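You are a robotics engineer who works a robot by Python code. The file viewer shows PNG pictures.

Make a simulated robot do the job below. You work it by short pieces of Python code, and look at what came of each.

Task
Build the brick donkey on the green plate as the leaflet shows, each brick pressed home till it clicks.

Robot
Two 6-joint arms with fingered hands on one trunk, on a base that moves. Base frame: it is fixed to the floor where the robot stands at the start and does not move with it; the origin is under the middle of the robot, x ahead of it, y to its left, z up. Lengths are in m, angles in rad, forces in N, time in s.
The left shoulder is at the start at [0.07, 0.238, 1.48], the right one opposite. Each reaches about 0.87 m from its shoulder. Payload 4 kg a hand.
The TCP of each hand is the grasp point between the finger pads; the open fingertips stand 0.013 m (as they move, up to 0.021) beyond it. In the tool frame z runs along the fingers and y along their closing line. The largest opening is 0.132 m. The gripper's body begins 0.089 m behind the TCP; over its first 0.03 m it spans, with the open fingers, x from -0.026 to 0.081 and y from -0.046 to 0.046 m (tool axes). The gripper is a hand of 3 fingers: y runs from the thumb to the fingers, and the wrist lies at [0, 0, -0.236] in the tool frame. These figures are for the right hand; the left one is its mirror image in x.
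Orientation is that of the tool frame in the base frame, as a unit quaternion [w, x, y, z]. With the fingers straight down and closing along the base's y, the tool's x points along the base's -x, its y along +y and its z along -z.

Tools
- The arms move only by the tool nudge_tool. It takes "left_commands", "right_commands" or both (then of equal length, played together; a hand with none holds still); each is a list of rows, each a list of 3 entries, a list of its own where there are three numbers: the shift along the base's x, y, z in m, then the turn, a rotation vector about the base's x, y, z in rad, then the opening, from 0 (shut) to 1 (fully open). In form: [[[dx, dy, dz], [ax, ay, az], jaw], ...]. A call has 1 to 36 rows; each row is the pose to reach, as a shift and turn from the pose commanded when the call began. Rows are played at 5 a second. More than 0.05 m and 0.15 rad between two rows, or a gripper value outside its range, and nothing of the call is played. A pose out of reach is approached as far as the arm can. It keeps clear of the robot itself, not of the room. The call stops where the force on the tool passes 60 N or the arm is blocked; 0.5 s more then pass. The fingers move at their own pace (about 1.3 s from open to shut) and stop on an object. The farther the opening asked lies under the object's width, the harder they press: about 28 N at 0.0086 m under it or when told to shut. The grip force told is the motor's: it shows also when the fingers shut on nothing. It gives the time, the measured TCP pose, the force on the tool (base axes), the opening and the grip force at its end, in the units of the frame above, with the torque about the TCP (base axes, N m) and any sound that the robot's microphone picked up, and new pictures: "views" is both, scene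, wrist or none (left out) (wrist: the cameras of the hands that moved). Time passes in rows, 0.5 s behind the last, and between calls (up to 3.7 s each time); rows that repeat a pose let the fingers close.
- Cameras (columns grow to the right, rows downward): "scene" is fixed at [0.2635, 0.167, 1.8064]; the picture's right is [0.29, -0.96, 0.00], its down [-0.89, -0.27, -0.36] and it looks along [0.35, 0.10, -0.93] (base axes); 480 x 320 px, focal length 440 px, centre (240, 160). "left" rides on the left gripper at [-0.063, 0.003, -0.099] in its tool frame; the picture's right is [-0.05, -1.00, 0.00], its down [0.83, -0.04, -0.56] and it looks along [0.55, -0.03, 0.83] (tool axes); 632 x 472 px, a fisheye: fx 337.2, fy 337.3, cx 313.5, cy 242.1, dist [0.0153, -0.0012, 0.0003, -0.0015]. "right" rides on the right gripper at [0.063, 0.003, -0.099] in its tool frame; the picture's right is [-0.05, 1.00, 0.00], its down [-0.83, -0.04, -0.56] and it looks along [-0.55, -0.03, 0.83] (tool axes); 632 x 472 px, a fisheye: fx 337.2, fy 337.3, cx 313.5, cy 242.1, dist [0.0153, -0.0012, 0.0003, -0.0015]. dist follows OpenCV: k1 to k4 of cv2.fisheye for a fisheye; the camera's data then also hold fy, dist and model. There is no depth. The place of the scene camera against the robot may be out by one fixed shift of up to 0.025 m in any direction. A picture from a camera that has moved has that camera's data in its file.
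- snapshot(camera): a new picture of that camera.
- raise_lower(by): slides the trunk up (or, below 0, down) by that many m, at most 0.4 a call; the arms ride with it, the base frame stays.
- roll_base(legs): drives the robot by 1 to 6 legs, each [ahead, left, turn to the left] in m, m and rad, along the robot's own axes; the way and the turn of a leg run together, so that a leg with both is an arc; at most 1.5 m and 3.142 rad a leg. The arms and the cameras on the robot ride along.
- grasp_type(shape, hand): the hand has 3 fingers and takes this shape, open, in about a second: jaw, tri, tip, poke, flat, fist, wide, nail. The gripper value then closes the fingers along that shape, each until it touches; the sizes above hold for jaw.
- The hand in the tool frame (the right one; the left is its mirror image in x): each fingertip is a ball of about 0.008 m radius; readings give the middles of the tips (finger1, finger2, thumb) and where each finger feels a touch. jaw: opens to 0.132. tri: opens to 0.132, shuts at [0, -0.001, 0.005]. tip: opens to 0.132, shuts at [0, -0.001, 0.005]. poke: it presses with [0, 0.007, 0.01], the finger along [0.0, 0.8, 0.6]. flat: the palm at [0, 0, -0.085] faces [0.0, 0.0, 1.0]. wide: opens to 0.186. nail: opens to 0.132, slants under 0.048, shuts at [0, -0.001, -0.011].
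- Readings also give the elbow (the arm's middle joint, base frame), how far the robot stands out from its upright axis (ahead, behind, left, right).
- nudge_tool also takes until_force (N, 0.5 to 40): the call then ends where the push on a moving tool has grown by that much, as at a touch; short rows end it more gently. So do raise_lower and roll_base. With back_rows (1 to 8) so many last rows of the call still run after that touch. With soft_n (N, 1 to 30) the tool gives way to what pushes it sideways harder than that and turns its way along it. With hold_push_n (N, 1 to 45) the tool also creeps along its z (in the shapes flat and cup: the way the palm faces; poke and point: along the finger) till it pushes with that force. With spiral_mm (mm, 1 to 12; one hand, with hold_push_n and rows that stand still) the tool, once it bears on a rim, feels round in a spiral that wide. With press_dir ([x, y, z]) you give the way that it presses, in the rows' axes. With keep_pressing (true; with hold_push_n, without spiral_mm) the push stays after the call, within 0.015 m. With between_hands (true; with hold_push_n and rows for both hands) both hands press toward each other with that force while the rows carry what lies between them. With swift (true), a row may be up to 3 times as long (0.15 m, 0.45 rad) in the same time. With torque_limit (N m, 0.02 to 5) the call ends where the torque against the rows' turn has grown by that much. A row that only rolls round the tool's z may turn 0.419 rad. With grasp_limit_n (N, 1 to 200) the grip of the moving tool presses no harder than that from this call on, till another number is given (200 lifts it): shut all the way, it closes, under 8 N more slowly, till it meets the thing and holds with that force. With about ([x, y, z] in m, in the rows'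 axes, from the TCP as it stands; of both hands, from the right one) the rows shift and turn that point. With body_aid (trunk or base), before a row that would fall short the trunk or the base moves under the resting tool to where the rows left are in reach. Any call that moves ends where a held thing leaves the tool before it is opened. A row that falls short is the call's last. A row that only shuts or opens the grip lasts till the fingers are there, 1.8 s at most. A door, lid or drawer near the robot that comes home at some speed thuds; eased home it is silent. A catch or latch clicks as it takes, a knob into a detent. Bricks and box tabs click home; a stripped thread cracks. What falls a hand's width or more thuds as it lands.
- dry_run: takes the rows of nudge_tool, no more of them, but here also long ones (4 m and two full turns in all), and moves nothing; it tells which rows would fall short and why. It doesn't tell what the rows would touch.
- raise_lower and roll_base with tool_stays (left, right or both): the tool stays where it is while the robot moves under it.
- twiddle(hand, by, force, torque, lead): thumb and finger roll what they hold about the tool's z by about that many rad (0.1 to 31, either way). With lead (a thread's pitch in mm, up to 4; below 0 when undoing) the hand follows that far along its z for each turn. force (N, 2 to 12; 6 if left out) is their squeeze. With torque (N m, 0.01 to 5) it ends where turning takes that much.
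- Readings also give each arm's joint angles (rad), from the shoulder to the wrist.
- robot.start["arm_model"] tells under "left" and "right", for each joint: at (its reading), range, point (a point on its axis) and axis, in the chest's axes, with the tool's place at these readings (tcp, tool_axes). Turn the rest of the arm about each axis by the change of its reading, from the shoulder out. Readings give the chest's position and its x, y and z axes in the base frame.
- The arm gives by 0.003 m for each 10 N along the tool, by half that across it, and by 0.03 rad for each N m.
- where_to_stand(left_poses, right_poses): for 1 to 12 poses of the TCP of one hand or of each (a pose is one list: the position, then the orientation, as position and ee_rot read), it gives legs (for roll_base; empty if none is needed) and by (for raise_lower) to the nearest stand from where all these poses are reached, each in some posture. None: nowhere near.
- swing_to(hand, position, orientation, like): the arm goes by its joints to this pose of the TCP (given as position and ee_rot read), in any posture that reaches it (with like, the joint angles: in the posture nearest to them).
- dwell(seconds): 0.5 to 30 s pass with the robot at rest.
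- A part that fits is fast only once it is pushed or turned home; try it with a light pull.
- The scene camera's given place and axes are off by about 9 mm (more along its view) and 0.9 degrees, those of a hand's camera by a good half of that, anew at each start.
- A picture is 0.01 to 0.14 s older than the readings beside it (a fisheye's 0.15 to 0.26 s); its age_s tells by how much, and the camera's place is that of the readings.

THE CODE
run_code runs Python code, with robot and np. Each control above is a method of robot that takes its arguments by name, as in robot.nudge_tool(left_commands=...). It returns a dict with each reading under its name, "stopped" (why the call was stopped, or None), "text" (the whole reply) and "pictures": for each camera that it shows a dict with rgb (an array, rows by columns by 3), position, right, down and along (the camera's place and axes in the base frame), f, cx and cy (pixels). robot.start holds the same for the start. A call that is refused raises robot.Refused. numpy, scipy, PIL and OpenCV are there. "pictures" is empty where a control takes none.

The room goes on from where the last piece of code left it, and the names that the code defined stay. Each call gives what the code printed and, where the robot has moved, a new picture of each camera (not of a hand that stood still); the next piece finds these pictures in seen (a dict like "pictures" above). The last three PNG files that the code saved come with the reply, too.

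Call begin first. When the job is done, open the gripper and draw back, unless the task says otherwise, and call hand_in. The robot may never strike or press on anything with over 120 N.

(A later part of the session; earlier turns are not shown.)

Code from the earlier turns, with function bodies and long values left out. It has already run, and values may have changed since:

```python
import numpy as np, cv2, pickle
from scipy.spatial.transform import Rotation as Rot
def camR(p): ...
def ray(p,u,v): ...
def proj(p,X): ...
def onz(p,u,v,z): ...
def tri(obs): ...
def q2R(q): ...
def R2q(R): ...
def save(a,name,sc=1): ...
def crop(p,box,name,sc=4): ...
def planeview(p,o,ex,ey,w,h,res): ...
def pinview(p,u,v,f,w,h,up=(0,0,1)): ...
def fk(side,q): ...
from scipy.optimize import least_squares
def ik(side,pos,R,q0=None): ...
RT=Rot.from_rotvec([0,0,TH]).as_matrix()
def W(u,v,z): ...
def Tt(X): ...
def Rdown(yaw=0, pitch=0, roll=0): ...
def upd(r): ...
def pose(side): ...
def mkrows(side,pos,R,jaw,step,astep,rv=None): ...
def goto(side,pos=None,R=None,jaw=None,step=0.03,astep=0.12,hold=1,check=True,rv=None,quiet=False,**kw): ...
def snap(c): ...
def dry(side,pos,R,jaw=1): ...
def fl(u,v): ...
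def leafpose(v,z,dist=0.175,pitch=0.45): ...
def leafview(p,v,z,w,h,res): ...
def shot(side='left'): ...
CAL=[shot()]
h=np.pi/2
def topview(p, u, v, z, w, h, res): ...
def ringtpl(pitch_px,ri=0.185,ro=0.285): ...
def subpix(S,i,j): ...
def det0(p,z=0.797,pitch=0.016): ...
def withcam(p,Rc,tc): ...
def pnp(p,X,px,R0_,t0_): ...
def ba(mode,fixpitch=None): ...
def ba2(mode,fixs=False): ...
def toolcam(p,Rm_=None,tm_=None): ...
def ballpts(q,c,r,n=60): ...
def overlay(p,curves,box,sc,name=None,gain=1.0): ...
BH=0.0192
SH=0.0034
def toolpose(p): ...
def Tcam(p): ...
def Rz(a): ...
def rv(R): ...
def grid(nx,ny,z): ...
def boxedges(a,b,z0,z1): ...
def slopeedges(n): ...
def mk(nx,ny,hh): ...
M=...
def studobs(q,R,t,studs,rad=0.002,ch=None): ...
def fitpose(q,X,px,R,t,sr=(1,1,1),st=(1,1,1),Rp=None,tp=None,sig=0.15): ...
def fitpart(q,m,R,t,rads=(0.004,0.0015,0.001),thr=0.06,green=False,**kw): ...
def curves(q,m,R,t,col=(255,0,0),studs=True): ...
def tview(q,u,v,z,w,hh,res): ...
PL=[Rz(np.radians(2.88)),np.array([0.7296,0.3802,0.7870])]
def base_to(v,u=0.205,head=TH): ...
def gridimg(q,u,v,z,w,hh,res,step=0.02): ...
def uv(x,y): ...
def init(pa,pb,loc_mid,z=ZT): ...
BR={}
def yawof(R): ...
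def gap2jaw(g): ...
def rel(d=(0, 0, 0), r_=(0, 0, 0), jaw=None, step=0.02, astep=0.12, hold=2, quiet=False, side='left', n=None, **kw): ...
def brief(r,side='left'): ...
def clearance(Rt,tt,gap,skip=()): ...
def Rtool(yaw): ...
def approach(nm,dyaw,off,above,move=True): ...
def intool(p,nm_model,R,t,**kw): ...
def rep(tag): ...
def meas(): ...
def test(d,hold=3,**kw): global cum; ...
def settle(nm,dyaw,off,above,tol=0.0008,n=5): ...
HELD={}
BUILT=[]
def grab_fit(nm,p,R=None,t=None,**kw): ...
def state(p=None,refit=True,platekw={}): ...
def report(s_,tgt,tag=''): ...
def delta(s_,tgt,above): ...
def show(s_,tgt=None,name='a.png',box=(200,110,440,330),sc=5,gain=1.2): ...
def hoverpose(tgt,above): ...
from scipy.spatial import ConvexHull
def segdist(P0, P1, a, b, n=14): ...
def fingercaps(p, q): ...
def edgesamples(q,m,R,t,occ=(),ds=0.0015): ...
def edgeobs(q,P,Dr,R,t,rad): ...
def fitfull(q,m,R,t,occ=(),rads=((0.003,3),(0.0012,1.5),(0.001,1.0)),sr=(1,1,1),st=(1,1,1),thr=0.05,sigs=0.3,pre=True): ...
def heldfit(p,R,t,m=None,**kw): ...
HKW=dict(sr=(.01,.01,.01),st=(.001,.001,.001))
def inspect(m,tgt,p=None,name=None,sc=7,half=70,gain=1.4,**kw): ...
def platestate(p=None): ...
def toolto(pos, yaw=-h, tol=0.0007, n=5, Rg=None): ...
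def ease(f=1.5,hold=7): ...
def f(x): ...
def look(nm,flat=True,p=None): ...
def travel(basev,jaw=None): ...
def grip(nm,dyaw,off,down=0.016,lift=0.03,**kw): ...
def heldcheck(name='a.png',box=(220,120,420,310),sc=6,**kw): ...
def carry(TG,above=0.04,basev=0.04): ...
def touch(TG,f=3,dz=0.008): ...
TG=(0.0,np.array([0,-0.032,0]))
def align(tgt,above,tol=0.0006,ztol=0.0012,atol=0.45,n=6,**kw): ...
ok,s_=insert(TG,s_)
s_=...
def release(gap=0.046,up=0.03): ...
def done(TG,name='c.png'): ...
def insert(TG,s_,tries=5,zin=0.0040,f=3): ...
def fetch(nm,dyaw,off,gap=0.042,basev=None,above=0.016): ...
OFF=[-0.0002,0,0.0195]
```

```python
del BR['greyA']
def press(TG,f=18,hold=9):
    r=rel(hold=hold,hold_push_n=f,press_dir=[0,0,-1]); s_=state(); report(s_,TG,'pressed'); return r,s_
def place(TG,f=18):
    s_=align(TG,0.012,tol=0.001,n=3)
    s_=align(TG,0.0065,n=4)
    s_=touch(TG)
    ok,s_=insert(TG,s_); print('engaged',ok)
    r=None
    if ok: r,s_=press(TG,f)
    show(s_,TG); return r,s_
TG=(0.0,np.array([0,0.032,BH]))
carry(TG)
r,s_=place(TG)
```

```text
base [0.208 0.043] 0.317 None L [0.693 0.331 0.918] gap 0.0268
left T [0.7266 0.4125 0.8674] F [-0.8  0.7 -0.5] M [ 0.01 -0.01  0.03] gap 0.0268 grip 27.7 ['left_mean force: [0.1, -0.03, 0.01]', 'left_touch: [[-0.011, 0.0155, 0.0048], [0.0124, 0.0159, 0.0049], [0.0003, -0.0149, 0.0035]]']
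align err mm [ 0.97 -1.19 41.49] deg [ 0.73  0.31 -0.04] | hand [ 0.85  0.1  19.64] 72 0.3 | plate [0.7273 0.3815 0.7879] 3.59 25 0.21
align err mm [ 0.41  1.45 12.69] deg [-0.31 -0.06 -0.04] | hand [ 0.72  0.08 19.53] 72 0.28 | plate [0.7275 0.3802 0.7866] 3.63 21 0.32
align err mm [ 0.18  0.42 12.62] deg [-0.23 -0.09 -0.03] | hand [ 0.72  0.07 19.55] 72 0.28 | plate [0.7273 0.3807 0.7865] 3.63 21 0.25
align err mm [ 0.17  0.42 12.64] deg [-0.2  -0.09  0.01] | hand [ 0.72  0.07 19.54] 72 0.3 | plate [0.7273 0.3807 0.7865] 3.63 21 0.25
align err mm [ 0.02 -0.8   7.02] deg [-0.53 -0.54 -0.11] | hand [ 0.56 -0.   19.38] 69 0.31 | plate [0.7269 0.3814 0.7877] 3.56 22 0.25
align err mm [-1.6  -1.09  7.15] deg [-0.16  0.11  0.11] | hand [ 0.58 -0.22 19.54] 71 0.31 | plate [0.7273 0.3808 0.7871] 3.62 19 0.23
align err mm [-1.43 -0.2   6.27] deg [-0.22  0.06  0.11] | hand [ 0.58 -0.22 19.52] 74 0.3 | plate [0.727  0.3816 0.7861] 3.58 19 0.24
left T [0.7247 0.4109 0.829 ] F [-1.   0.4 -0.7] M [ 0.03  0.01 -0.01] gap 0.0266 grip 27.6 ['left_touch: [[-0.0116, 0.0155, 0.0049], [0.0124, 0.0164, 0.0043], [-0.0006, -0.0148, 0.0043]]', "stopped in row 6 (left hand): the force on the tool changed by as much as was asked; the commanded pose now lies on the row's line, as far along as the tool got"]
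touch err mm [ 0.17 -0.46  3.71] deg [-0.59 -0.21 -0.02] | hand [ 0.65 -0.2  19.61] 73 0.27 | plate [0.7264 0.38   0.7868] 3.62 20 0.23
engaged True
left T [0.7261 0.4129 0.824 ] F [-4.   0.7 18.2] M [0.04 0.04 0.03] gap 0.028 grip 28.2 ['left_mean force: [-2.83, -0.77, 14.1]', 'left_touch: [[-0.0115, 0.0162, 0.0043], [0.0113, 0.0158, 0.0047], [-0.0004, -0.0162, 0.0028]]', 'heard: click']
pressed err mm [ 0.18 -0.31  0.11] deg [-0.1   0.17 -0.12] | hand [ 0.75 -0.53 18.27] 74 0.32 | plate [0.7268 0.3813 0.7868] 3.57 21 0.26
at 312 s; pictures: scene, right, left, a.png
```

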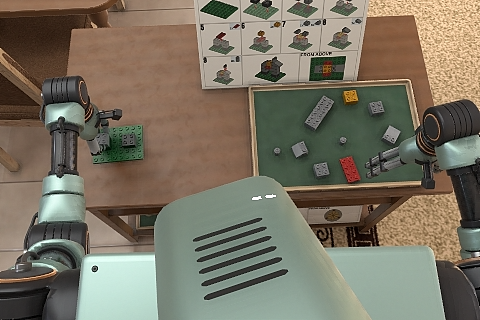

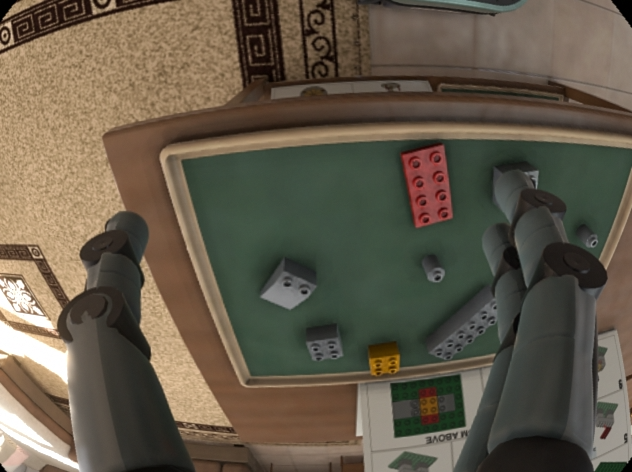

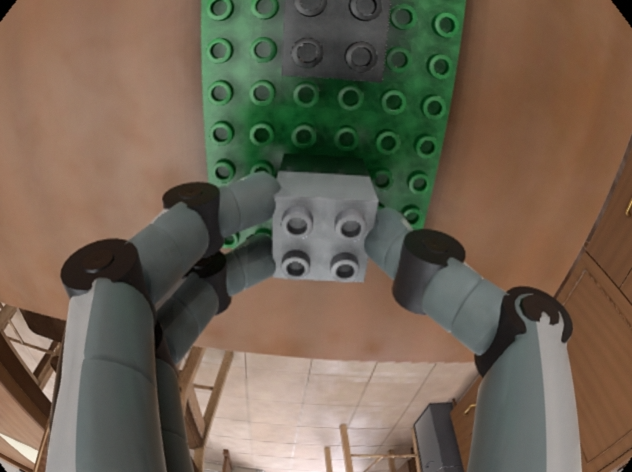

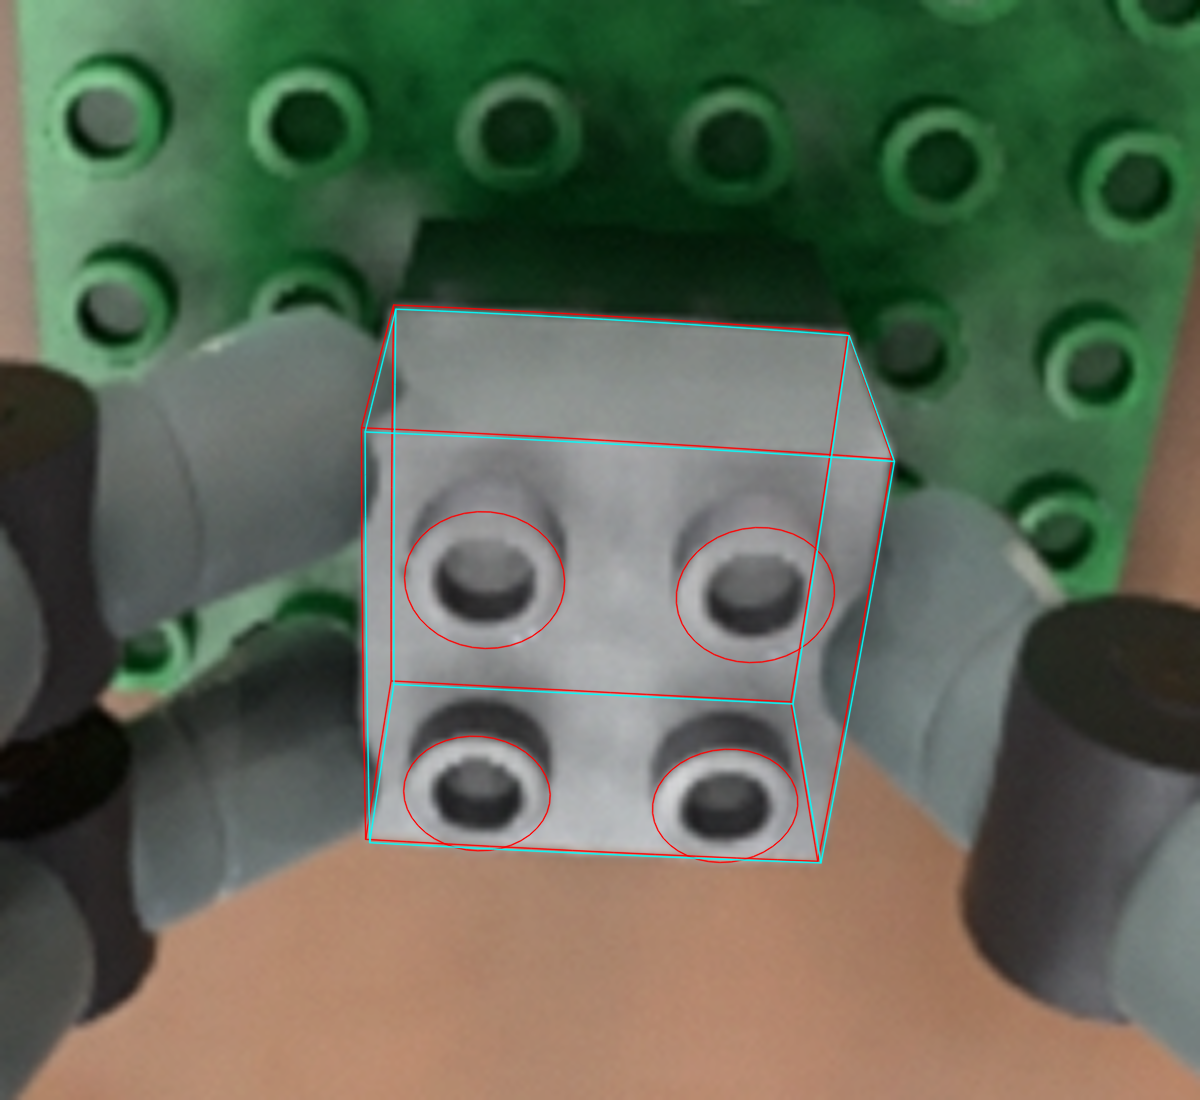

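```python
release(); done(TG)
OFF=[0,0.0002,0.0192]
fetch('greyC',-np.pi,OFF)
G=grip('greyC',-np.pi,OFF)
```

```text
left T [0.7238 0.4117 0.8245] F [0.2 0.  2.3] M [-0.02 -0.02 -0.01] gap 0.0279 grip 27.7 ['left_mean force: [-0.15, -0.24, 4.2]', 'left_touch: [[-0.0117, 0.0154, 0.0043], [0.0118, 0.0164, 0.0054], [0.0004, -0.0156, 0.0024]]']
left T [0.7249 0.4118 0.8238] F [-1.1 -1.2  1. ] M [-0.03 -0.01  0.01] gap 0.0469 grip 0.1 ['left_mean force: [0.26, -0.21, 0.74]']
left T [0.7233 0.4126 0.8541] F [-0.3 -0.6 -0.2] M [-0.04  0.01  0.  ] gap 0.0469 grip 0.1 ['left_mean force: [-0.37, 0.18, -0.08]']
inspect err mm [ 0.16 -0.5   0.32] deg [-0.16 -0.16 -0.13] 100 0.23 plate [0.7254 0.3812 0.7866] [-0.34 -0.09  3.81] 25 0.2
base [ 0.203 -0.453] 0.314 None L [ 0.687 -0.086  0.915] gap 0.0426
clear {'red': np.float64(8.0)}
greyC [ 0.629  -0.1327  0.7844] [-0.1 -0.   8.5] 98 0.3
  delta mm [ -0.8   3.5 -29.3] deg [ 0.2 -0.1  0.2]
greyC [ 0.6285 -0.1346  0.7857] [-0.1 -0.   8.5] 98 0.32
  delta mm [ 0.4 -2.7  0.5] deg [ 0.2 -0.1  0.1]
greyC [ 0.6278 -0.1347  0.7856] [-0.   0.1  8.4] 87 0.24
  delta mm [-0.6  0.4  0.2] deg [ 0.2 -0.2  0.1]
left T [ 0.629  -0.1323  0.804 ] F [ 0.5 -0.5 -0.1] M [-0.02 -0.02  0.02] gap 0.0426 grip 0.1 ['left_mean force: [0.26, 0.01, -0.08]']
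greyC [ 0.6271 -0.1346  0.7856] [-0.1 -0.   8.4] 92 0.22
  delta mm [-1.5 -1.2  0.8] deg [ 0.2 -0.2  0. ]
greyC [ 0.6286 -0.1339  0.7853] [0.  0.1 8.4] 95 0.24
  delta mm [ 0.9 -0.2 -0.3] deg [ 0.1 -0.2  0.1]
greyC [ 0.6287 -0.1349  0.7856] [ 0.  -0.   8.7] 96 0.28
  delta mm [ 0.2  0.9 -0.8] deg [ 0.2 -0.1  0.2]
greyC [ 0.6284 -0.1347  0.7848] [-0.  -0.   8.6] 97 0.25
  delta mm [ 0.6  0.1 -0.3] deg [ 0.2 -0.2  0.2]
left T [ 0.6282 -0.1345  0.804 ] F [-0.  -0.4  0.1] M [ 0.01 -0.03  0.02] gap 0.0276 grip 27.8 ['left_mean force: [0.09, -0.17, 0.09]', 'left_touch: [[-0.0114, 0.0171, 0.005], [0.0103, 0.0169, 0.0048], [0.0006, -0.0156, 0.0028]]']
left T [ 0.6268 -0.1353  0.8333] F [ 0.2 -0.1 -0.8] M [ 0.01  0.02 -0.02] gap 0.0276 grip 28.0 ['left_mean force: [0.21, -0.21, 0.05]', 'left_touch: [[-0.0121, 0.0174, 0.0051], [0.0111, 0.0175, 0.0045], [0.0, -0.0148, 0.0026]]']
in hand [ 0.66  0.34 18.54] tilt [1.92 0.32 0.  ] yaw -1.17 77 0.23
at 339 s; pictures: scene, right, left, c.png, a.png
```

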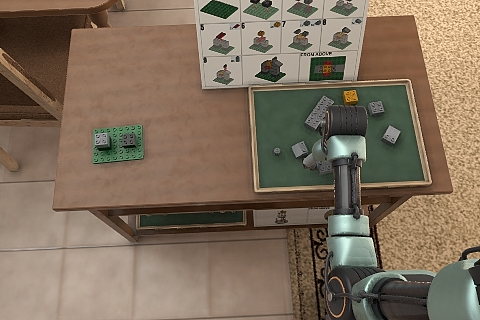

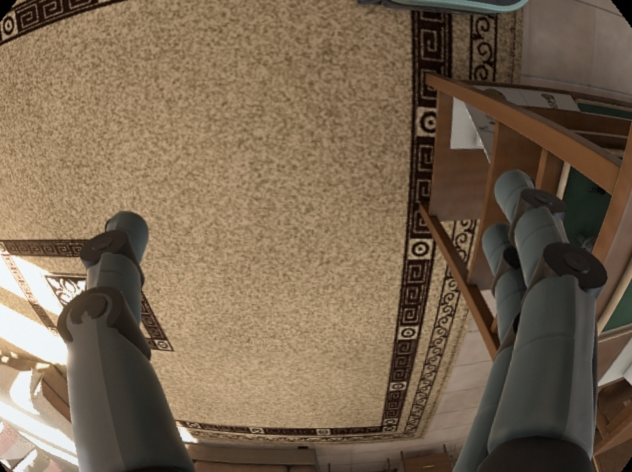

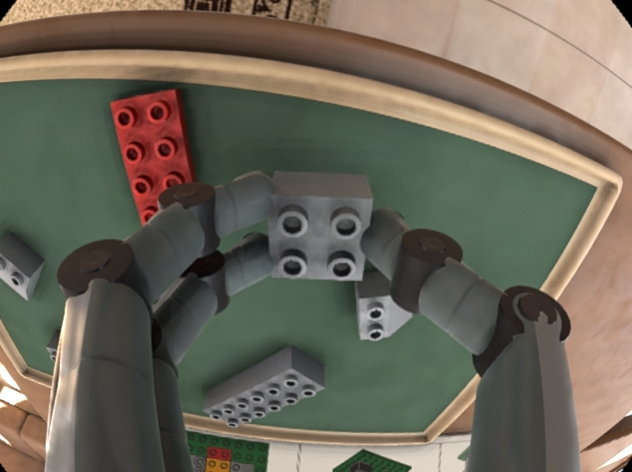

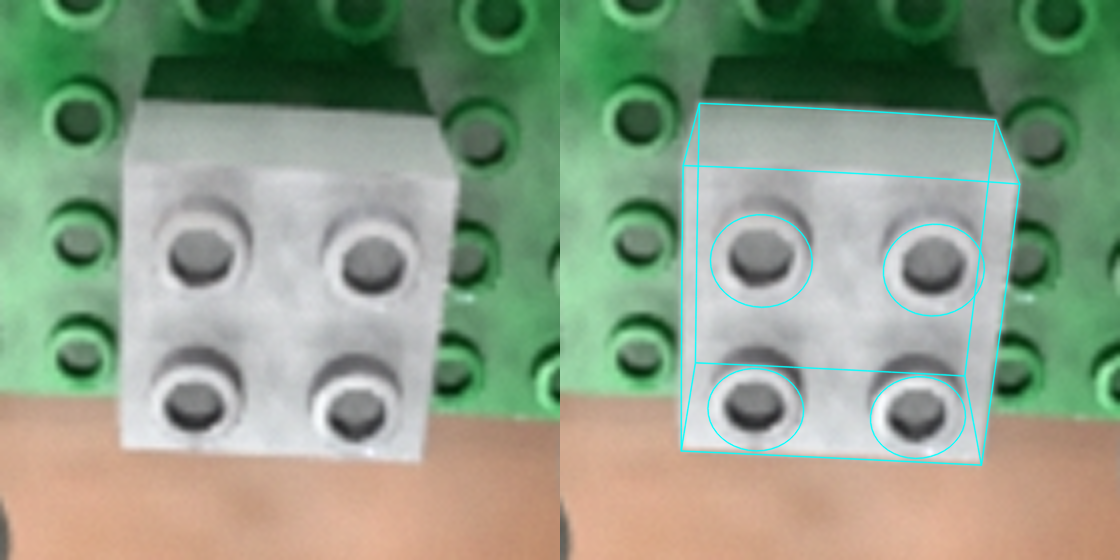

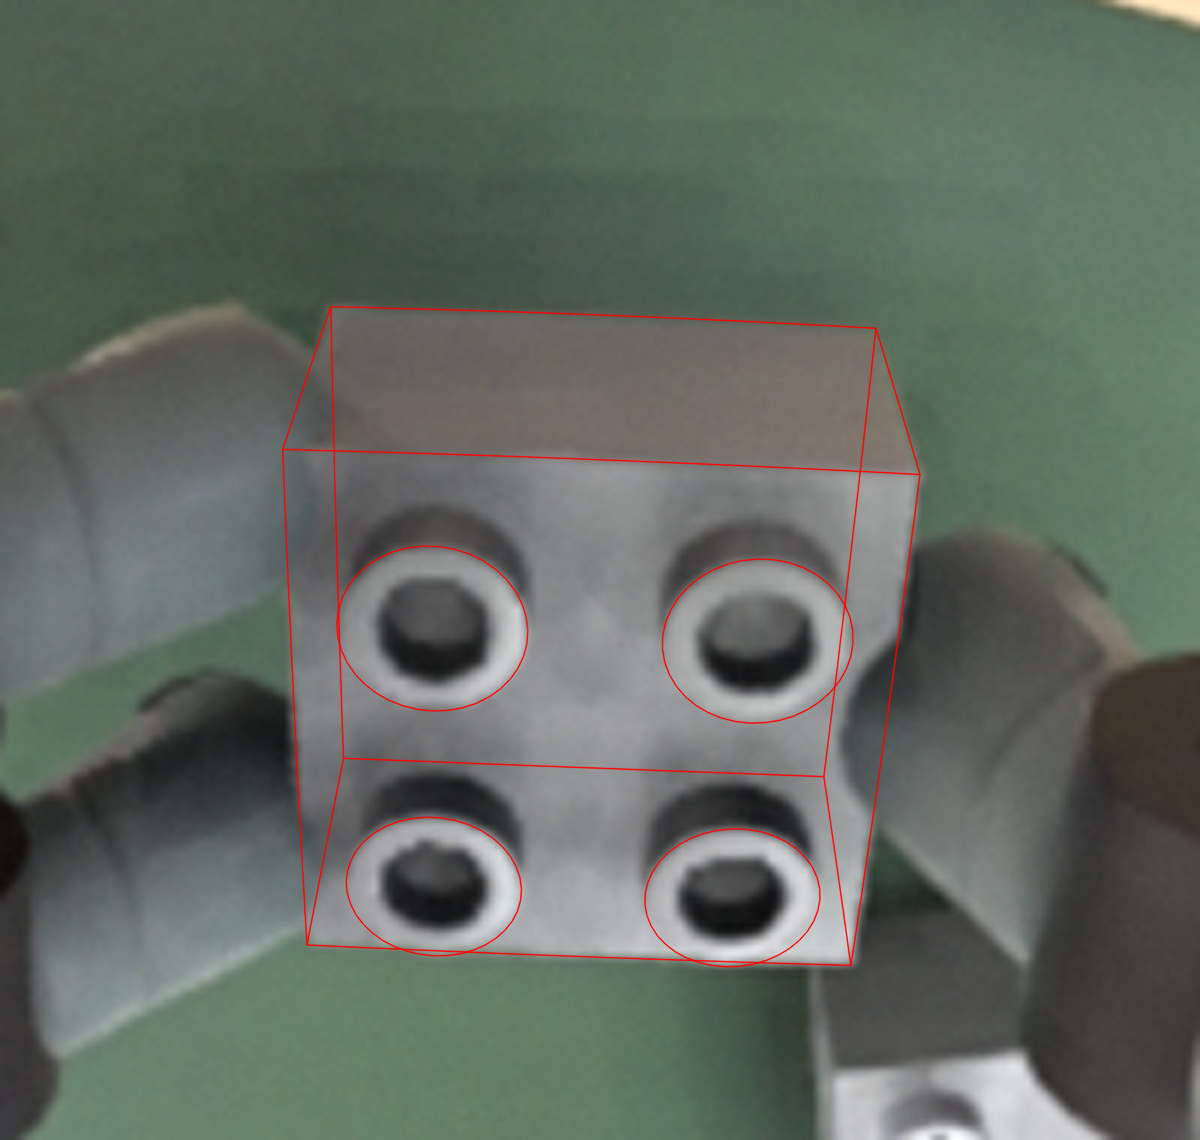

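```python
del BR['greyC']
def relabel(ks=(0,1,2,3)):
    k=min(ks,key=lambda k:abs(yawof(HELD['R']@Rz(k*h))-h)); HELD['R']=HELD['R']@Rz(k*h); print(np.degrees(yawof(HELD['R'])))
relabel()
TG=(0.0,np.array([0,-0.032,BH]))
carry(TG)
r,s_=place(TG)
```

```text
88.81959341898414
base [0.197 0.036] 0.348 None L [0.67  0.373 0.916] gap 0.0276
left T [0.7271 0.3466 0.8641] F [-0.1  0.3 -0.7] M [-0.02 -0.    0.  ] gap 0.0277 grip 28.0 ['left_mean force: [0.17, -0.11, -0.29]', 'left_touch: [[-0.012, 0.0155, 0.0037], [0.011, 0.0159, 0.0045], [0.0002, -0.0155, 0.0035]]']
align err mm [-2.26 -1.25 40.15] deg [-0.42 -1.3  -0.01] | hand [ 0.91 -0.1  19.14] 70 0.34 | plate [0.7273 0.3811 0.7865] 3.71 16 0.18
align err mm [-0.82  0.18 10.61] deg [-0.31 -0.38  0.1 ] | hand [ 0.81 -0.09 19.03] 75 0.31 | plate [0.7256 0.3815 0.7868] 3.75 21 0.22
align err mm [-0.76  0.91 11.21] deg [0.18 0.07 0.11] | hand [ 0.82 -0.06 19.03] 77 0.34 | plate [0.726  0.3812 0.7863] 3.8 22 0.22
align err mm [-0.78  0.92 11.22] deg [0.16 0.1  0.13] | hand [ 0.82 -0.08 19.03] 74 0.36 | plate [0.7261 0.3812 0.7863] 3.79 21 0.23
align err mm [ 0.2  -0.31  7.4 ] deg [-1.08  0.07  0.06] | hand [ 0.42 -0.13 19.06] 75 0.27 | plate [0.7265 0.3815 0.7872] 3.77 21 0.2
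align err mm [-0.55 -0.33  6.56] deg [0.07 0.44 0.15] | hand [ 0.44 -0.14 19.15] 73 0.27 | plate [0.7267 0.3813 0.7865] 3.69 21 0.16
left T [0.7293 0.3487 0.8286] F [ 0.5 -0.2  0.1] M [ 0.01 -0.03  0.  ] gap 0.0268 grip 28.4 ['left_touch: [[-0.0118, 0.0159, 0.0041], [0.0105, 0.0158, 0.0067], [-0.0004, -0.0162, 0.0045]]', "stopped in row 8 (left hand): the force on the tool changed by as much as was asked; the commanded pose now lies on the row's line, as far along as the tool got"]
touch err mm [-0.05 -0.3   3.63] deg [0.06 0.37 0.06] | hand [ 0.39 -0.2  19.07] 75 0.26 | plate [0.7268 0.3811 0.7865] 3.76 22 0.2
engaged True
left T [0.7308 0.3483 0.8244] F [-4.  -0.8 16.6] M [-0.01  0.01  0.02] gap 0.0286 grip 27.6 ['left_mean force: [-3.01, -1.24, 13.94]', 'left_touch: [[-0.0117, 0.0161, 0.0028], [0.0108, 0.0145, 0.0052], [0.0001, -0.0164, 0.0036]]', 'heard: click']
pressed err mm [-0.12 -0.21  0.27] deg [-0.25  0.08  0.11] | hand [ 0.35 -0.72 17.62] 78 0.26 | plate [0.7272 0.3807 0.7871] 3.84 21 0.19
at 360 s; pictures: scene, right, left, a.png
```

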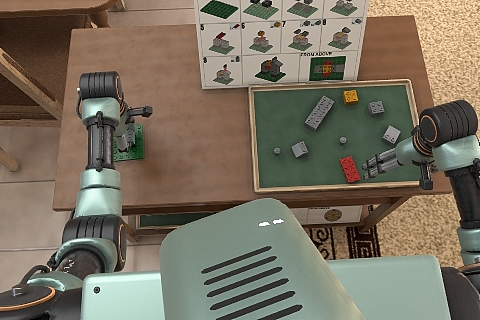

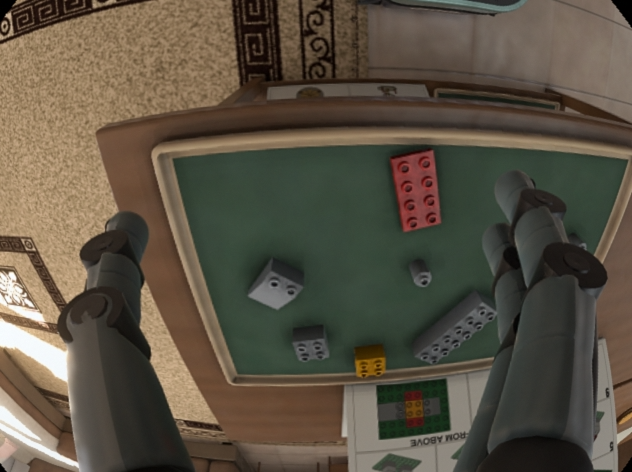

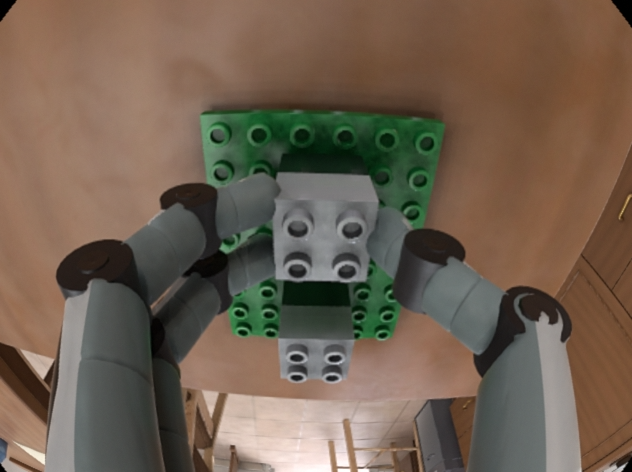

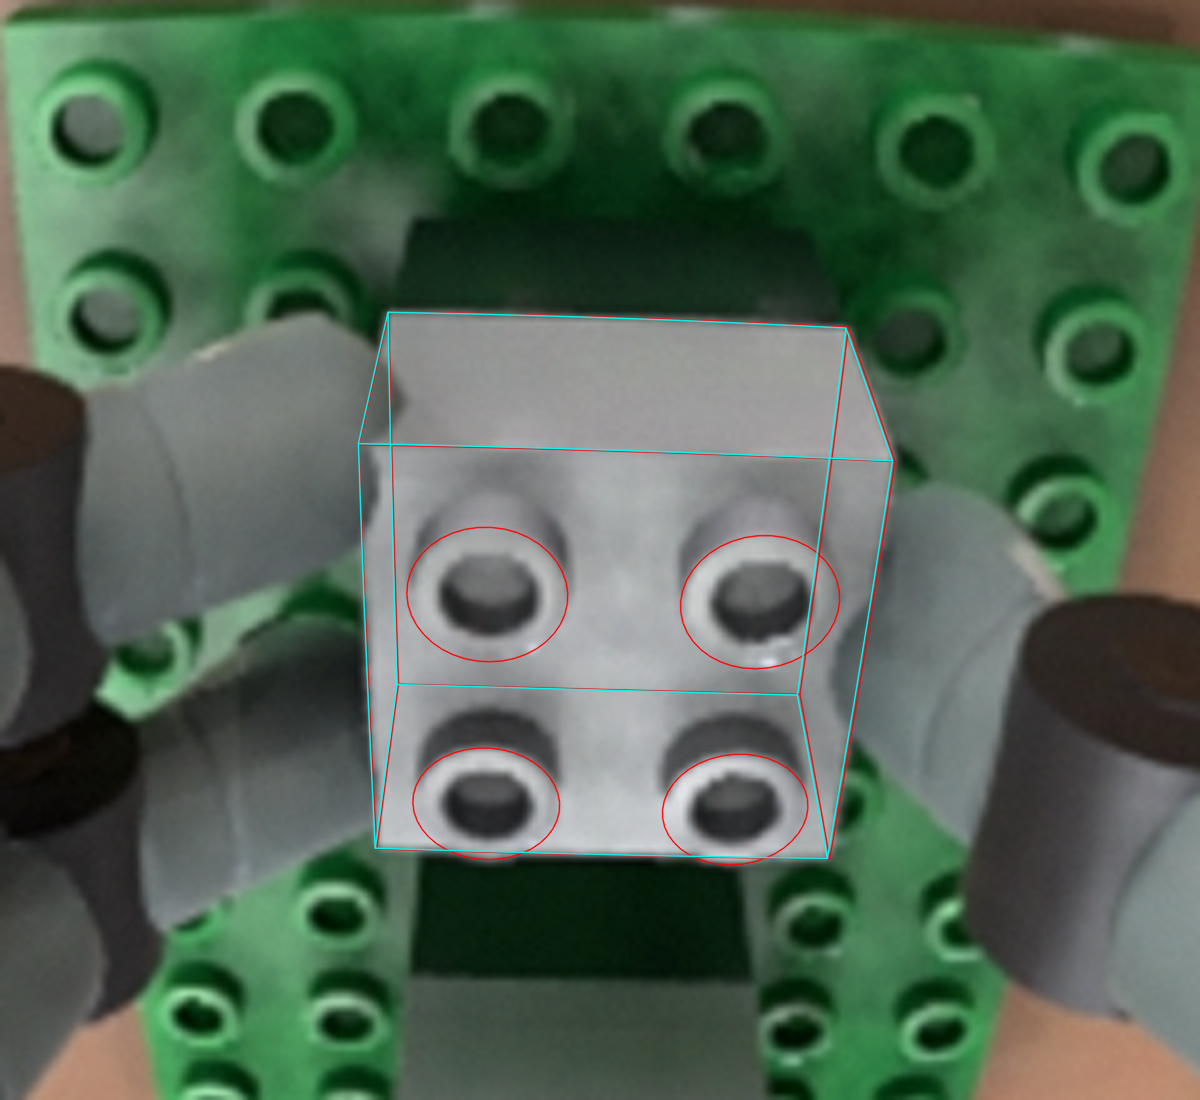

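```python
release(); done(TG)
OFF=[-0.0002,0,0.019]
fetch('long',-h,OFF)
G=grip('long',-h,OFF)
G=heldcheck(box=(200,60,440,400),sc=3)
```

```text
left T [0.7306 0.3472 0.8244] F [ 0.6 -0.5  2.4] M [-0.02 -0.07  0.  ] gap 0.029 grip 28.1 ['left_mean force: [-0.7, -0.16, 4.07]', 'left_touch: [[-0.0112, 0.0165, 0.0049], [0.0111, 0.0159, 0.0045], [0.0, -0.0152, 0.0023]]']
left T [0.7301 0.3474 0.8237] F [-0.6  0.3  0.3] M [-0.    0.02  0.01] gap 0.0472 grip 0.1 ['left_mean force: [0.2, 0.0, 0.98]']
left T [0.7298 0.3477 0.8537] F [0.4 0.1 0.2] M [-0.03  0.    0.01] gap 0.0472 grip 0.0 ['left_mean force: [-0.16, 0.26, -0.13]']
inspect err mm [-0.08 -0.42  0.42] deg [-0.46  0.15  0.02] 104 0.32 plate [0.7274 0.3808 0.7866] [-0.05  0.01  4.02] 32 0.2
base [ 0.207 -0.439] 0.352 None L [ 0.697 -0.129  0.915] gap 0.0419
clear {}
long [ 0.7883 -0.143   0.7859] [-0.4 -0.2 53.1] 151 0.27
  delta mm [  0.5   0.8 -30.5] deg [ 0.  -0.3 -0.2]
long [ 0.7878 -0.1458  0.7861] [ 0.2 -0.1 53. ] 143 0.19
  delta mm [-1.1 -2.1  0.1] deg [ 0.  -0.2 -0.3]
long [ 0.7877 -0.1458  0.7859] [ 0.3  0.2 53. ] 158 0.27
  delta mm [-0.5  1.3  0.1] deg [ 0.  -0.3 -0.2]
left T [ 0.7882 -0.1466  0.8049] F [0.  0.3 0.5] M [-0.03  0.02  0.02] gap 0.0419 grip 0.1 ['left_mean force: [0.38, 0.23, 0.11]']
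long [ 0.7879 -0.1456  0.7854] [ 0.3  0.2 53.1] 161 0.27
  delta mm [-0.2  0.1 -0.7] deg [0.  0.1 0.3]
long [ 0.7873 -0.1451  0.7858] [ 0.4  0.1 53.1] 154 0.27
  delta mm [0.1 0.1 0.8] deg [0.  0.2 0.3]
long [ 0.7872 -0.1451  0.7856] [ 0.3  0.2 53.1] 158 0.24
  delta mm [0.2 0.4 0. ] deg [0.  0.2 0.3]
left T [ 0.787  -0.1455  0.8044] F [ 0.4  0.1 -0.7] M [ 0.01 -0.03 -0.01] gap 0.0275 grip 28.4 ['left_mean force: [-0.07, 0.05, 0.24]', 'left_touch: [[-0.0106, 0.0163, 0.0047], [0.0122, 0.0163, 0.0049], [0.0004, -0.0156, 0.0026]]']
left T [ 0.7873 -0.1441  0.8374] F [ 0.3 -0.   0.4] M [-0.02  0.03 -0.03] gap 0.0275 grip 28.4 ['left_mean force: [-0.23, 0.02, 0.02]', 'left_touch: [[-0.0112, 0.0161, 0.005], [0.0116, 0.0165, 0.0046], [-0.0002, -0.0163, 0.0035]]']
in hand [ 0.32 -0.7  18.37] tilt [ 2.18 -0.05  0.  ] yaw 90.92 170 0.35
in hand [ 0.32 -0.72 18.36] tilt [ 2.23 -0.05  0.  ] yaw 90.91 169 0.35
at 387 s; pictures: scene, right, left, c.png, a.png
```

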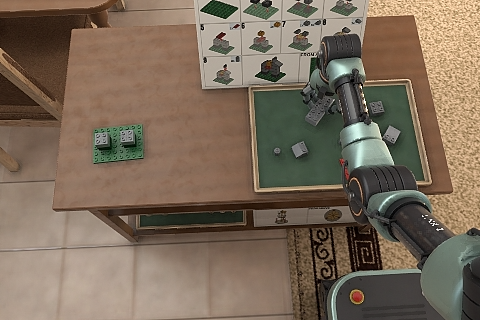

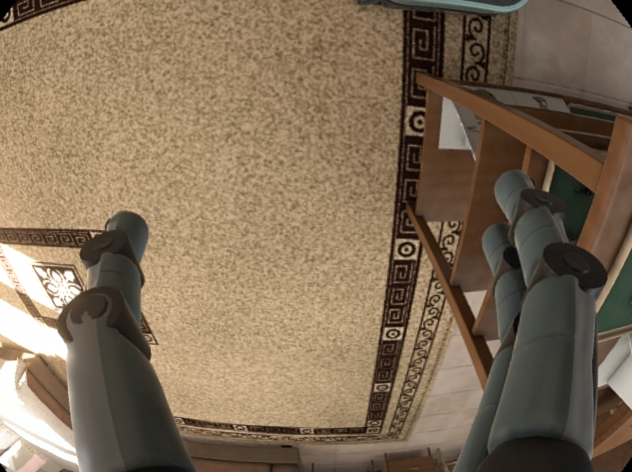

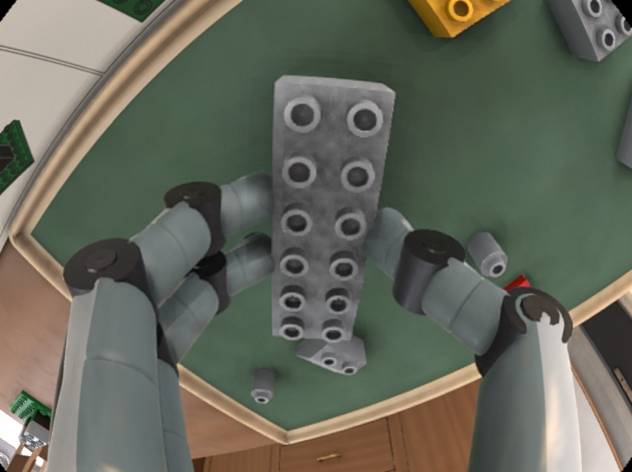

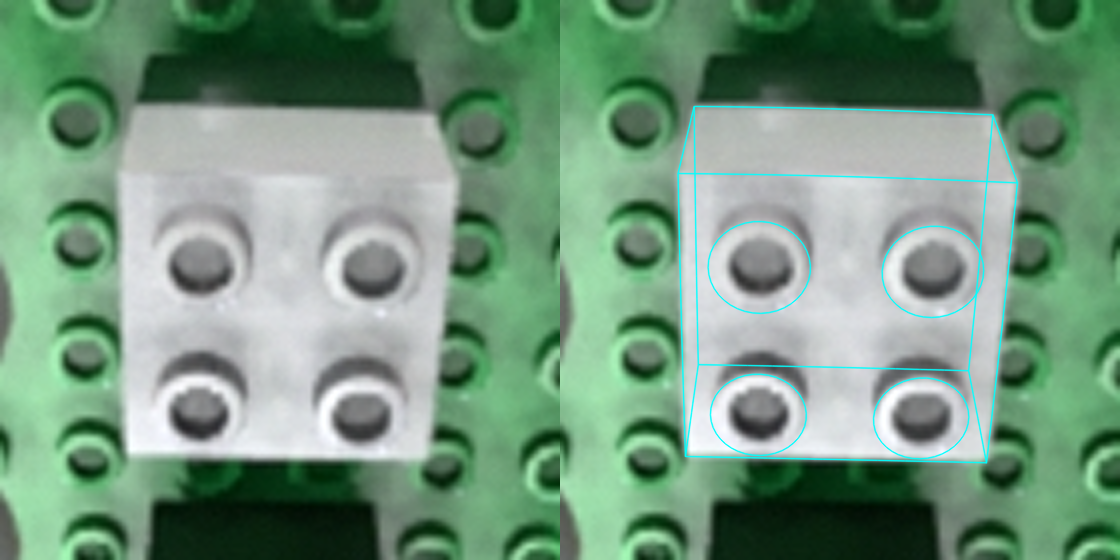

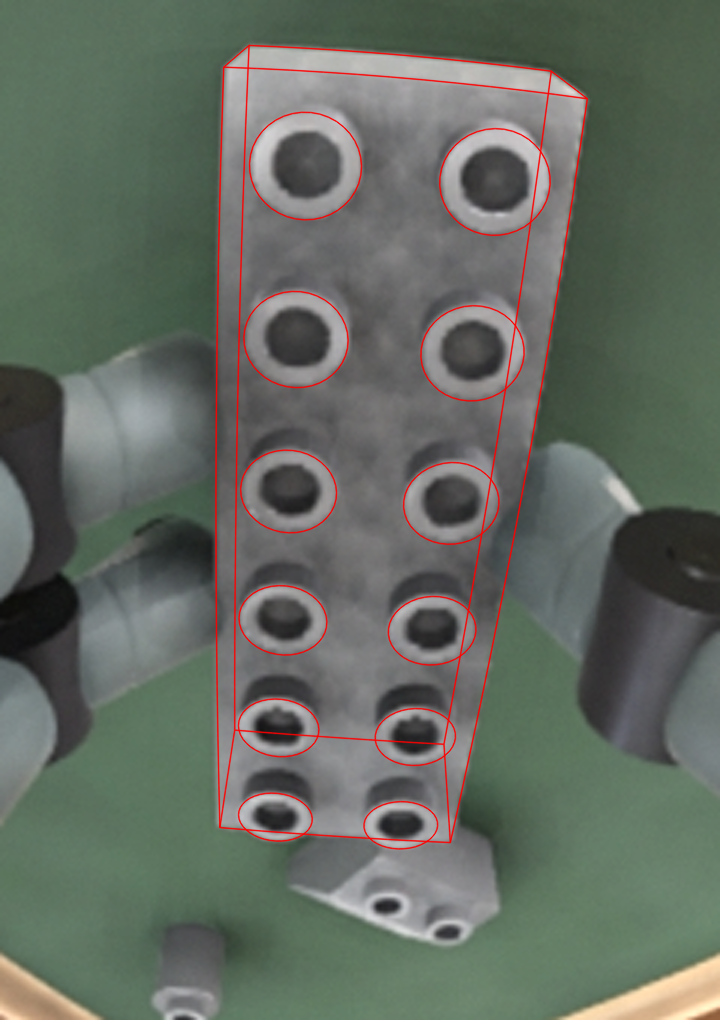

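```python
del BR['long']
occ_src = r'''
def solid(m,infl=0.001):
    mm=M[m]
    if mm['edges']: V_=np.array(mm['edges']).reshape(-1,3)
    else:
        th=np.linspace(0,2*np.pi,12,endpoint=False); V_=np.vstack([np.c_[.008*np.cos(th),.008*np.sin(th),z+0*th] for z in (0,BH)])
    S_=np.vstack([mm['studs']+[a,b,0] for a in(-.004,.004) for b in(-.004,.004)])
    eq=ConvexHull(np.vstack([V_,S_])).equations.copy(); eq[:,3]-=infl
    return eq
SOL={}
def hidden(c,X,solids,caps):
    out=np.zeros(len(X),bool)
    for m,R,t in solids:
        if m not in SOL: SOL[m]=solid(m)
        eq=SOL[m]; a=R.T@(c-t); B=(X-t)@R; fa=eq[:,:3]@a+eq[:,3]; fb=B@eq[:,:3].T+eq[:,3]
        with np.errstate(divide='ignore',invalid='ignore'): s=fa/(fa-fb)
        ent=np.where((fa>0)&(fb<=0),s,0).max(1); ex=np.where((fa<=0)&(fb>0),s,1).min(1)
        out|=(~((fa>0)&(fb>0)).any(1))&(ent<ex)
    for a,b,r_ in caps: out|=segdist(c,X,a,b)<r_
    return out
def fitplate(p,q,held=True,R=None,t=None):
    R=PL[0] if R is None else R; t=PL[1] if t is None else t; m=M['plate']; Rt,tt=toolpose(p); caps=fingercaps(p,q); c=q['position']
    hs=[(HELD['m'],Rt@HELD['R'],Rt@HELD['t']+tt)] if held else []
    for it,(rs,re) in enumerate(((0.005,0),(0.0015,2.0),(0.001,1.2))):
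        sol=hs+[(mm,R@Rz(tg[0]),R@tg[1]+t) for mm,tg in BUILT]
        vis_=np.ones(48,bool)
        for d in ((.004,0,0),(-.004,0,0),(0,.004,0),(0,-.004,0)): vis_&=~hidden(c,(m['studs']+d)@R.T+t,sol,caps)
        S_=m['studs'][vis_]; o=studobs(q,R,t,S_,rs); oks=(o[:,2]>0.06)&(o[:,3]>1.15); S_,o=S_[oks],o[oks]
        if re:
            P,Dr=edgesamples(q,m,R,t,ds=0.002); k=~hidden(c,P@R.T+t,sol,caps); P,Dr=P[k],Dr[k]
            px,nr,ok,g=edgeobs(q,P,Dr,R,t,re); P,px,nr,g=P[ok],px[ok],nr[ok],g[ok]; sg=np.sqrt(0.5**2+(6/g)**2)
        else: P=np.zeros((0,3));px=np.zeros((0,2));nr=px;sg=np.zeros(0)
        def f(x):
            Rn=Rot.from_rotvec(x[:3]).as_matrix()@R; tn=t+x[3:]
            e=np.r_[((proj(q,P@Rn.T+tn)-px)*nr).sum(1)/sg,(proj(q,S_@Rn.T+tn)-o[:,:2]).ravel()/(0.18 if re else 0.6)]
            e=np.sign(e)*np.sqrt(2*np.log1p(e*e/2))
            return np.r_[e,Rn[:2,2]/0.0025,(tn[2]-PL[1][2])/0.001,(tn-t)[:2]/0.02]
        r=least_squares(f,np.zeros(6),x_scale=[1,1,1,.05,.05,.05])
        R=Rot.from_rotvec(r.x[:3]).as_matrix()@R; t=t+r.x[3:]
    e=np.linalg.norm(proj(q,S_@R.T+t)-o[:,:2],axis=1)
    return R,t,dict(n=len(S_),ne=len(P),rms=round(float(np.median(e)),2),px=np.vstack([px,o[:,:2]]))
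'''
exec(occ_src)
M['plate']=dict(studs=grid(6,8,SH),edges=boxedges(.0477,.0637,-0.006,0),h=0)
def state(p=None,refit=True):
    p=p or shot(); q=Tcam(p); Rt,tt=toolpose(p)
    Rp,tp,ip=fitplate(p,q)
    assert ip['n']>=4 and ip['rms']<0.45,(ip['n'],ip['rms'])
    ib=dict(n=0,rms=0)
    if refit: Rh,th_,ib=heldfit(p,HELD['R'],HELD['t'],**HKW)
    else: Rh,th_=HELD['R'],HELD['t']
    Rb=Rp.T@Rt@Rh; tb=Rp.T@(Rt@th_+tt-tp)
    return dict(p=p,q=q,Rt=Rt,tt=tt,Rp=Rp,tp=tp,Rh=Rh,th=th_,Rb=Rb,tb=tb,ip=ip,ib=ib)
# test on the last seated picture
_H=dict(HELD); HELD.update(m='b22',R=s_['Rh'],t=s_['th']); report(s_,TG,'old'); s2=state(s_['p']); report(s2,TG,'new'); HELD.update(_H)
TG=(0.0,np.array([0,0,2*BH]))
carry(TG)
s_=align(TG,0.012,tol=0.001,n=3)
q=s_['q']; overlay(q,curves(q,M['plate'],s_['Rp'],s_['tp'],studs=False)+[(np.array([x,x+0.3]),(255,255,0)) for x in s_['ip']['px']],(180,30,460,360),4,'a.png');
```

```text
old err mm [-0.12 -0.21  0.27] deg [-0.25  0.08  0.11] | hand [ 0.35 -0.72 17.62] 78 0.26 | plate [0.7272 0.3807 0.7871] 3.84 21 0.19
new err mm [-0.02 -0.31  0.4 ] deg [-0.49 -0.17  0.05] | hand [ 0.29 -0.65 17.6 ] 78 0.27 | plate [0.7272 0.3808 0.787 ] 3.83 15 0.16
base [0.208 0.046] 0.341 None L [0.693 0.339 0.912] gap 0.0271
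left T [0.7281 0.3791 0.8833] F [-0.3  0.5 -0.7] M [ 0.01 -0.03 -0.04] gap 0.0271 grip 27.8 ['left_mean force: [0.65, 0.06, -0.02]', 'left_touch: [[-0.0117, 0.0157, 0.0053], [0.0118, 0.0152, 0.0034], [0.0003, -0.0167, 0.0035]]']
align err mm [-0.54 -1.22 39.4 ] deg [ 1.55 -1.33  0.43] | hand [ 0.63 -1.25 18.77] 119 0.32 | plate [0.7276 0.3804 0.7871] 4.01 10 0.24
align err mm [ 1.21  0.85 11.65] deg [-0.02 -0.   -0.27] | hand [ 0.58 -1.11 18.69] 124 0.28 | plate [0.7281 0.382  0.7879] 4.07 13 0.32
align err mm [-0.11  0.06 12.97] deg [-0.02  0.02 -0.26] | hand [ 0.57 -1.11 18.69] 125 0.26 | plate [0.7266 0.3811 0.7875] 4.06 12 0.29
at 400 s; pictures: scene, right, left, a.png
```

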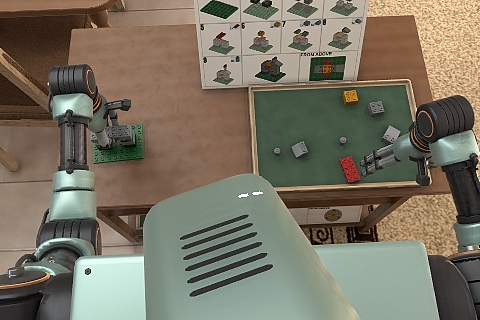

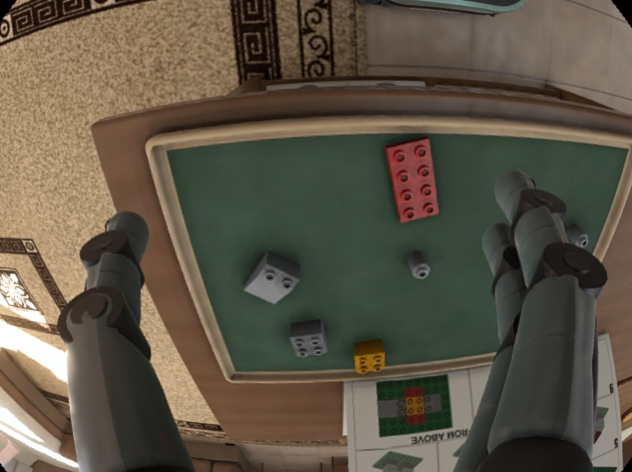

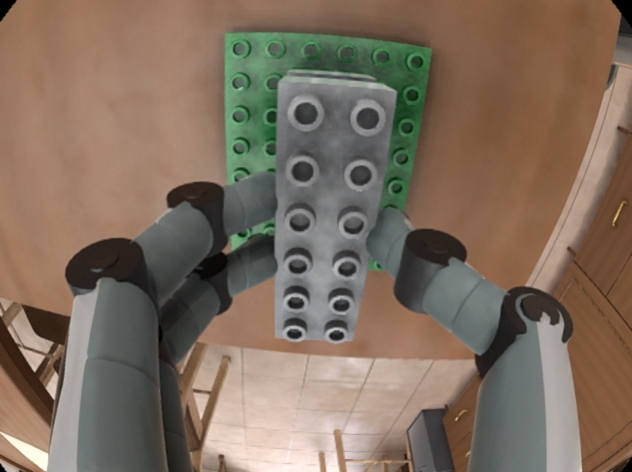

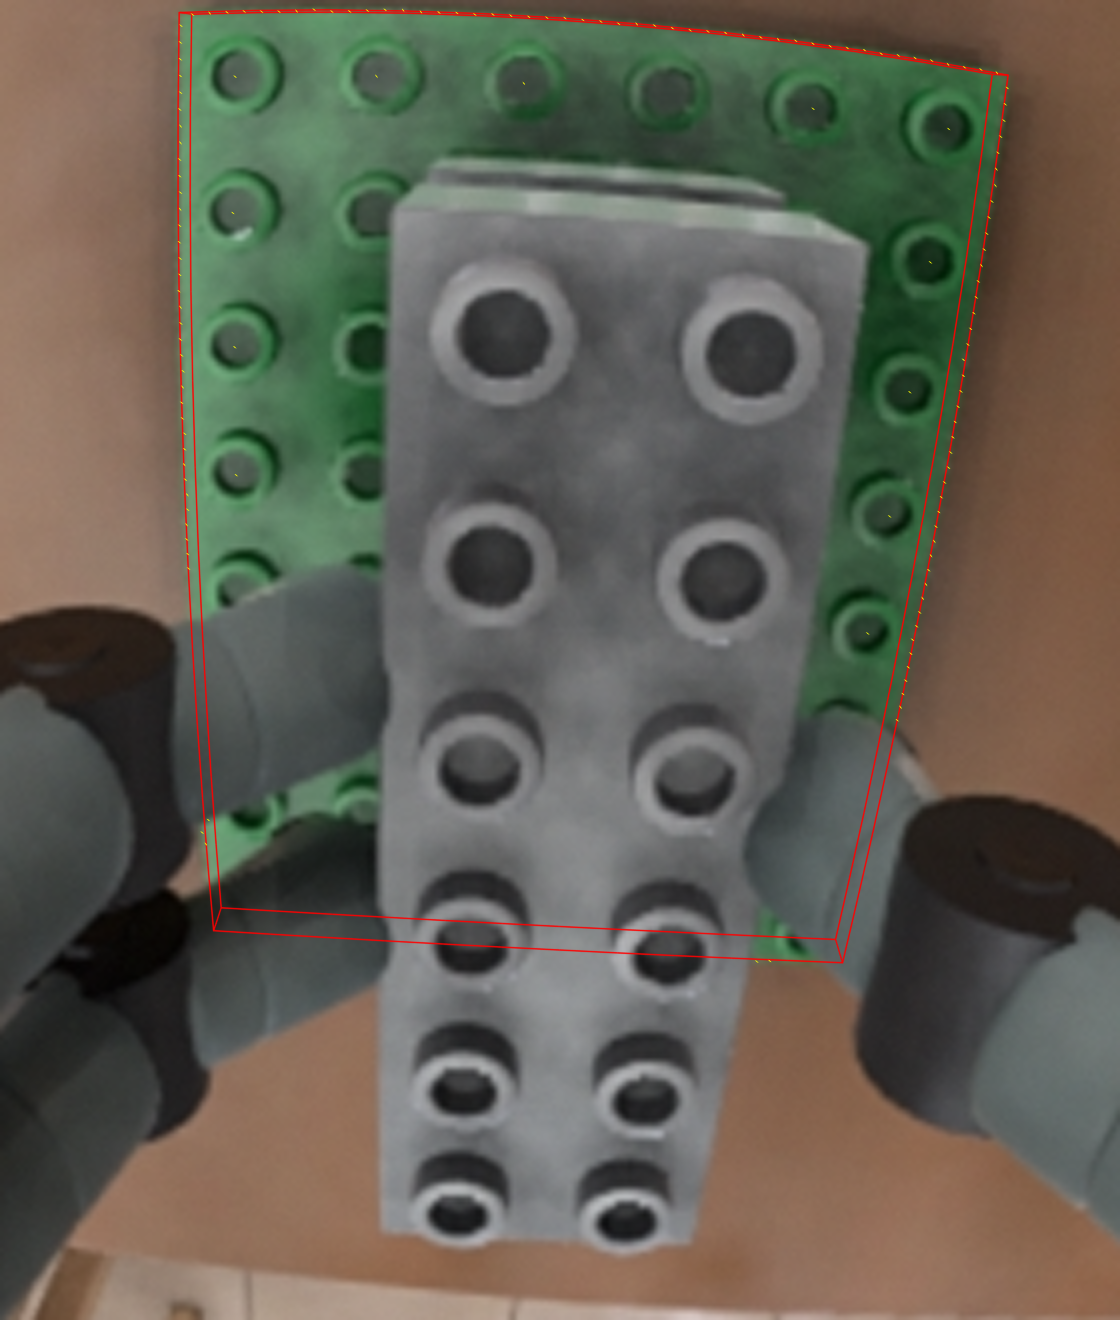

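```python
data=[]
for c in CAL:
    q=Tcam(c); R,t,inf=fitpart(q,M['plate'],Rz(np.radians(2.88)),np.array([0.7296,0.3802,0.7864]),green=True)
    P_,Dr=edgesamples(q,M['plate'],R,t,ds=0.002); px,nr,ok,g=edgeobs(q,P_,Dr,R,t,2.0); data.append((q,R,t,P_[ok],px[ok],nr[ok]))
def f(x):
    out=[]
    for q,Rp,t0,P_,px,nr in data:
        Q=P_.copy(); Q[:,0]*=x[0]/0.0477; Q[:,1]*=x[1]/0.0637; Q[:,2]=x[2]+Q[:,2]/-0.006*(x[3]-x[2])
        out.append(((proj(q,Q@Rp.T+t0)-px)*nr).sum(1))
    return np.concatenate(out)
r_=least_squares(f,[0.0477,0.0637,0,-0.006],loss='cauchy',f_scale=0.3,x_scale=0.001); print(np.round(r_.x*1000,2),np.median(np.abs(r_.fun)))
x=r_.x; M['plate']=dict(studs=grid(6,8,SH),edges=boxedges(x[0],x[1],x[3],x[2]),h=0)
s_=align(TG,0.0065,n=5,atol=0.35)
s_=touch(TG); show(s_,TG,box=(200,50,440,370),sc=4)
```

```text
[ 4.768e+01  6.375e+01  2.000e-02 -6.220e+00] 0.16449140092316356
align err mm [-0.09  0.06 12.98] deg [-0.04  0.02 -0.25] | hand [ 0.58 -1.11 18.7 ] 125 0.28 | plate [0.7266 0.3811 0.7875] 4.06 12 0.31
align err mm [0.16 1.21 6.55] deg [-0.08 -0.04 -0.3 ] | hand [ 0.57 -1.1  18.69] 124 0.29 | plate [0.7278 0.3805 0.7859] 4.1 12 0.26
align err mm [1.05 0.04 6.78] deg [-0.22  0.04  0.28] | hand [ 0.57 -1.11 18.69] 124 0.25 | plate [0.7278 0.3805 0.7867] 4.08 13 0.35
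align err mm [-0.1  -0.54  7.12] deg [-0.29  0.08 -0.14] | hand [ 0.56 -1.11 18.68] 124 0.31 | plate [0.7272 0.3813 0.787 ] 4.03 14 0.34
left T [0.7283 0.3803 0.8476] F [-0.1 -0.2 -0.4] M [-0.02  0.02  0.02] gap 0.027 grip 28.1 ['left_touch: [[-0.0111, 0.0146, 0.0048], [0.0119, 0.0146, 0.0032], [0.0004, -0.0172, 0.0045]]', "stopped in row 6 (left hand): the force on the tool changed by as much as was asked; the commanded pose now lies on the row's line, as far along as the tool got"]
touch err mm [-0.11 -0.35  3.77] deg [-0.11  0.01 -0.26] | hand [ 0.57 -1.12 18.64] 122 0.28 | plate [0.7278 0.3808 0.7866] 4.25 14 0.33
at 405 s; pictures: scene, left, a.png
```

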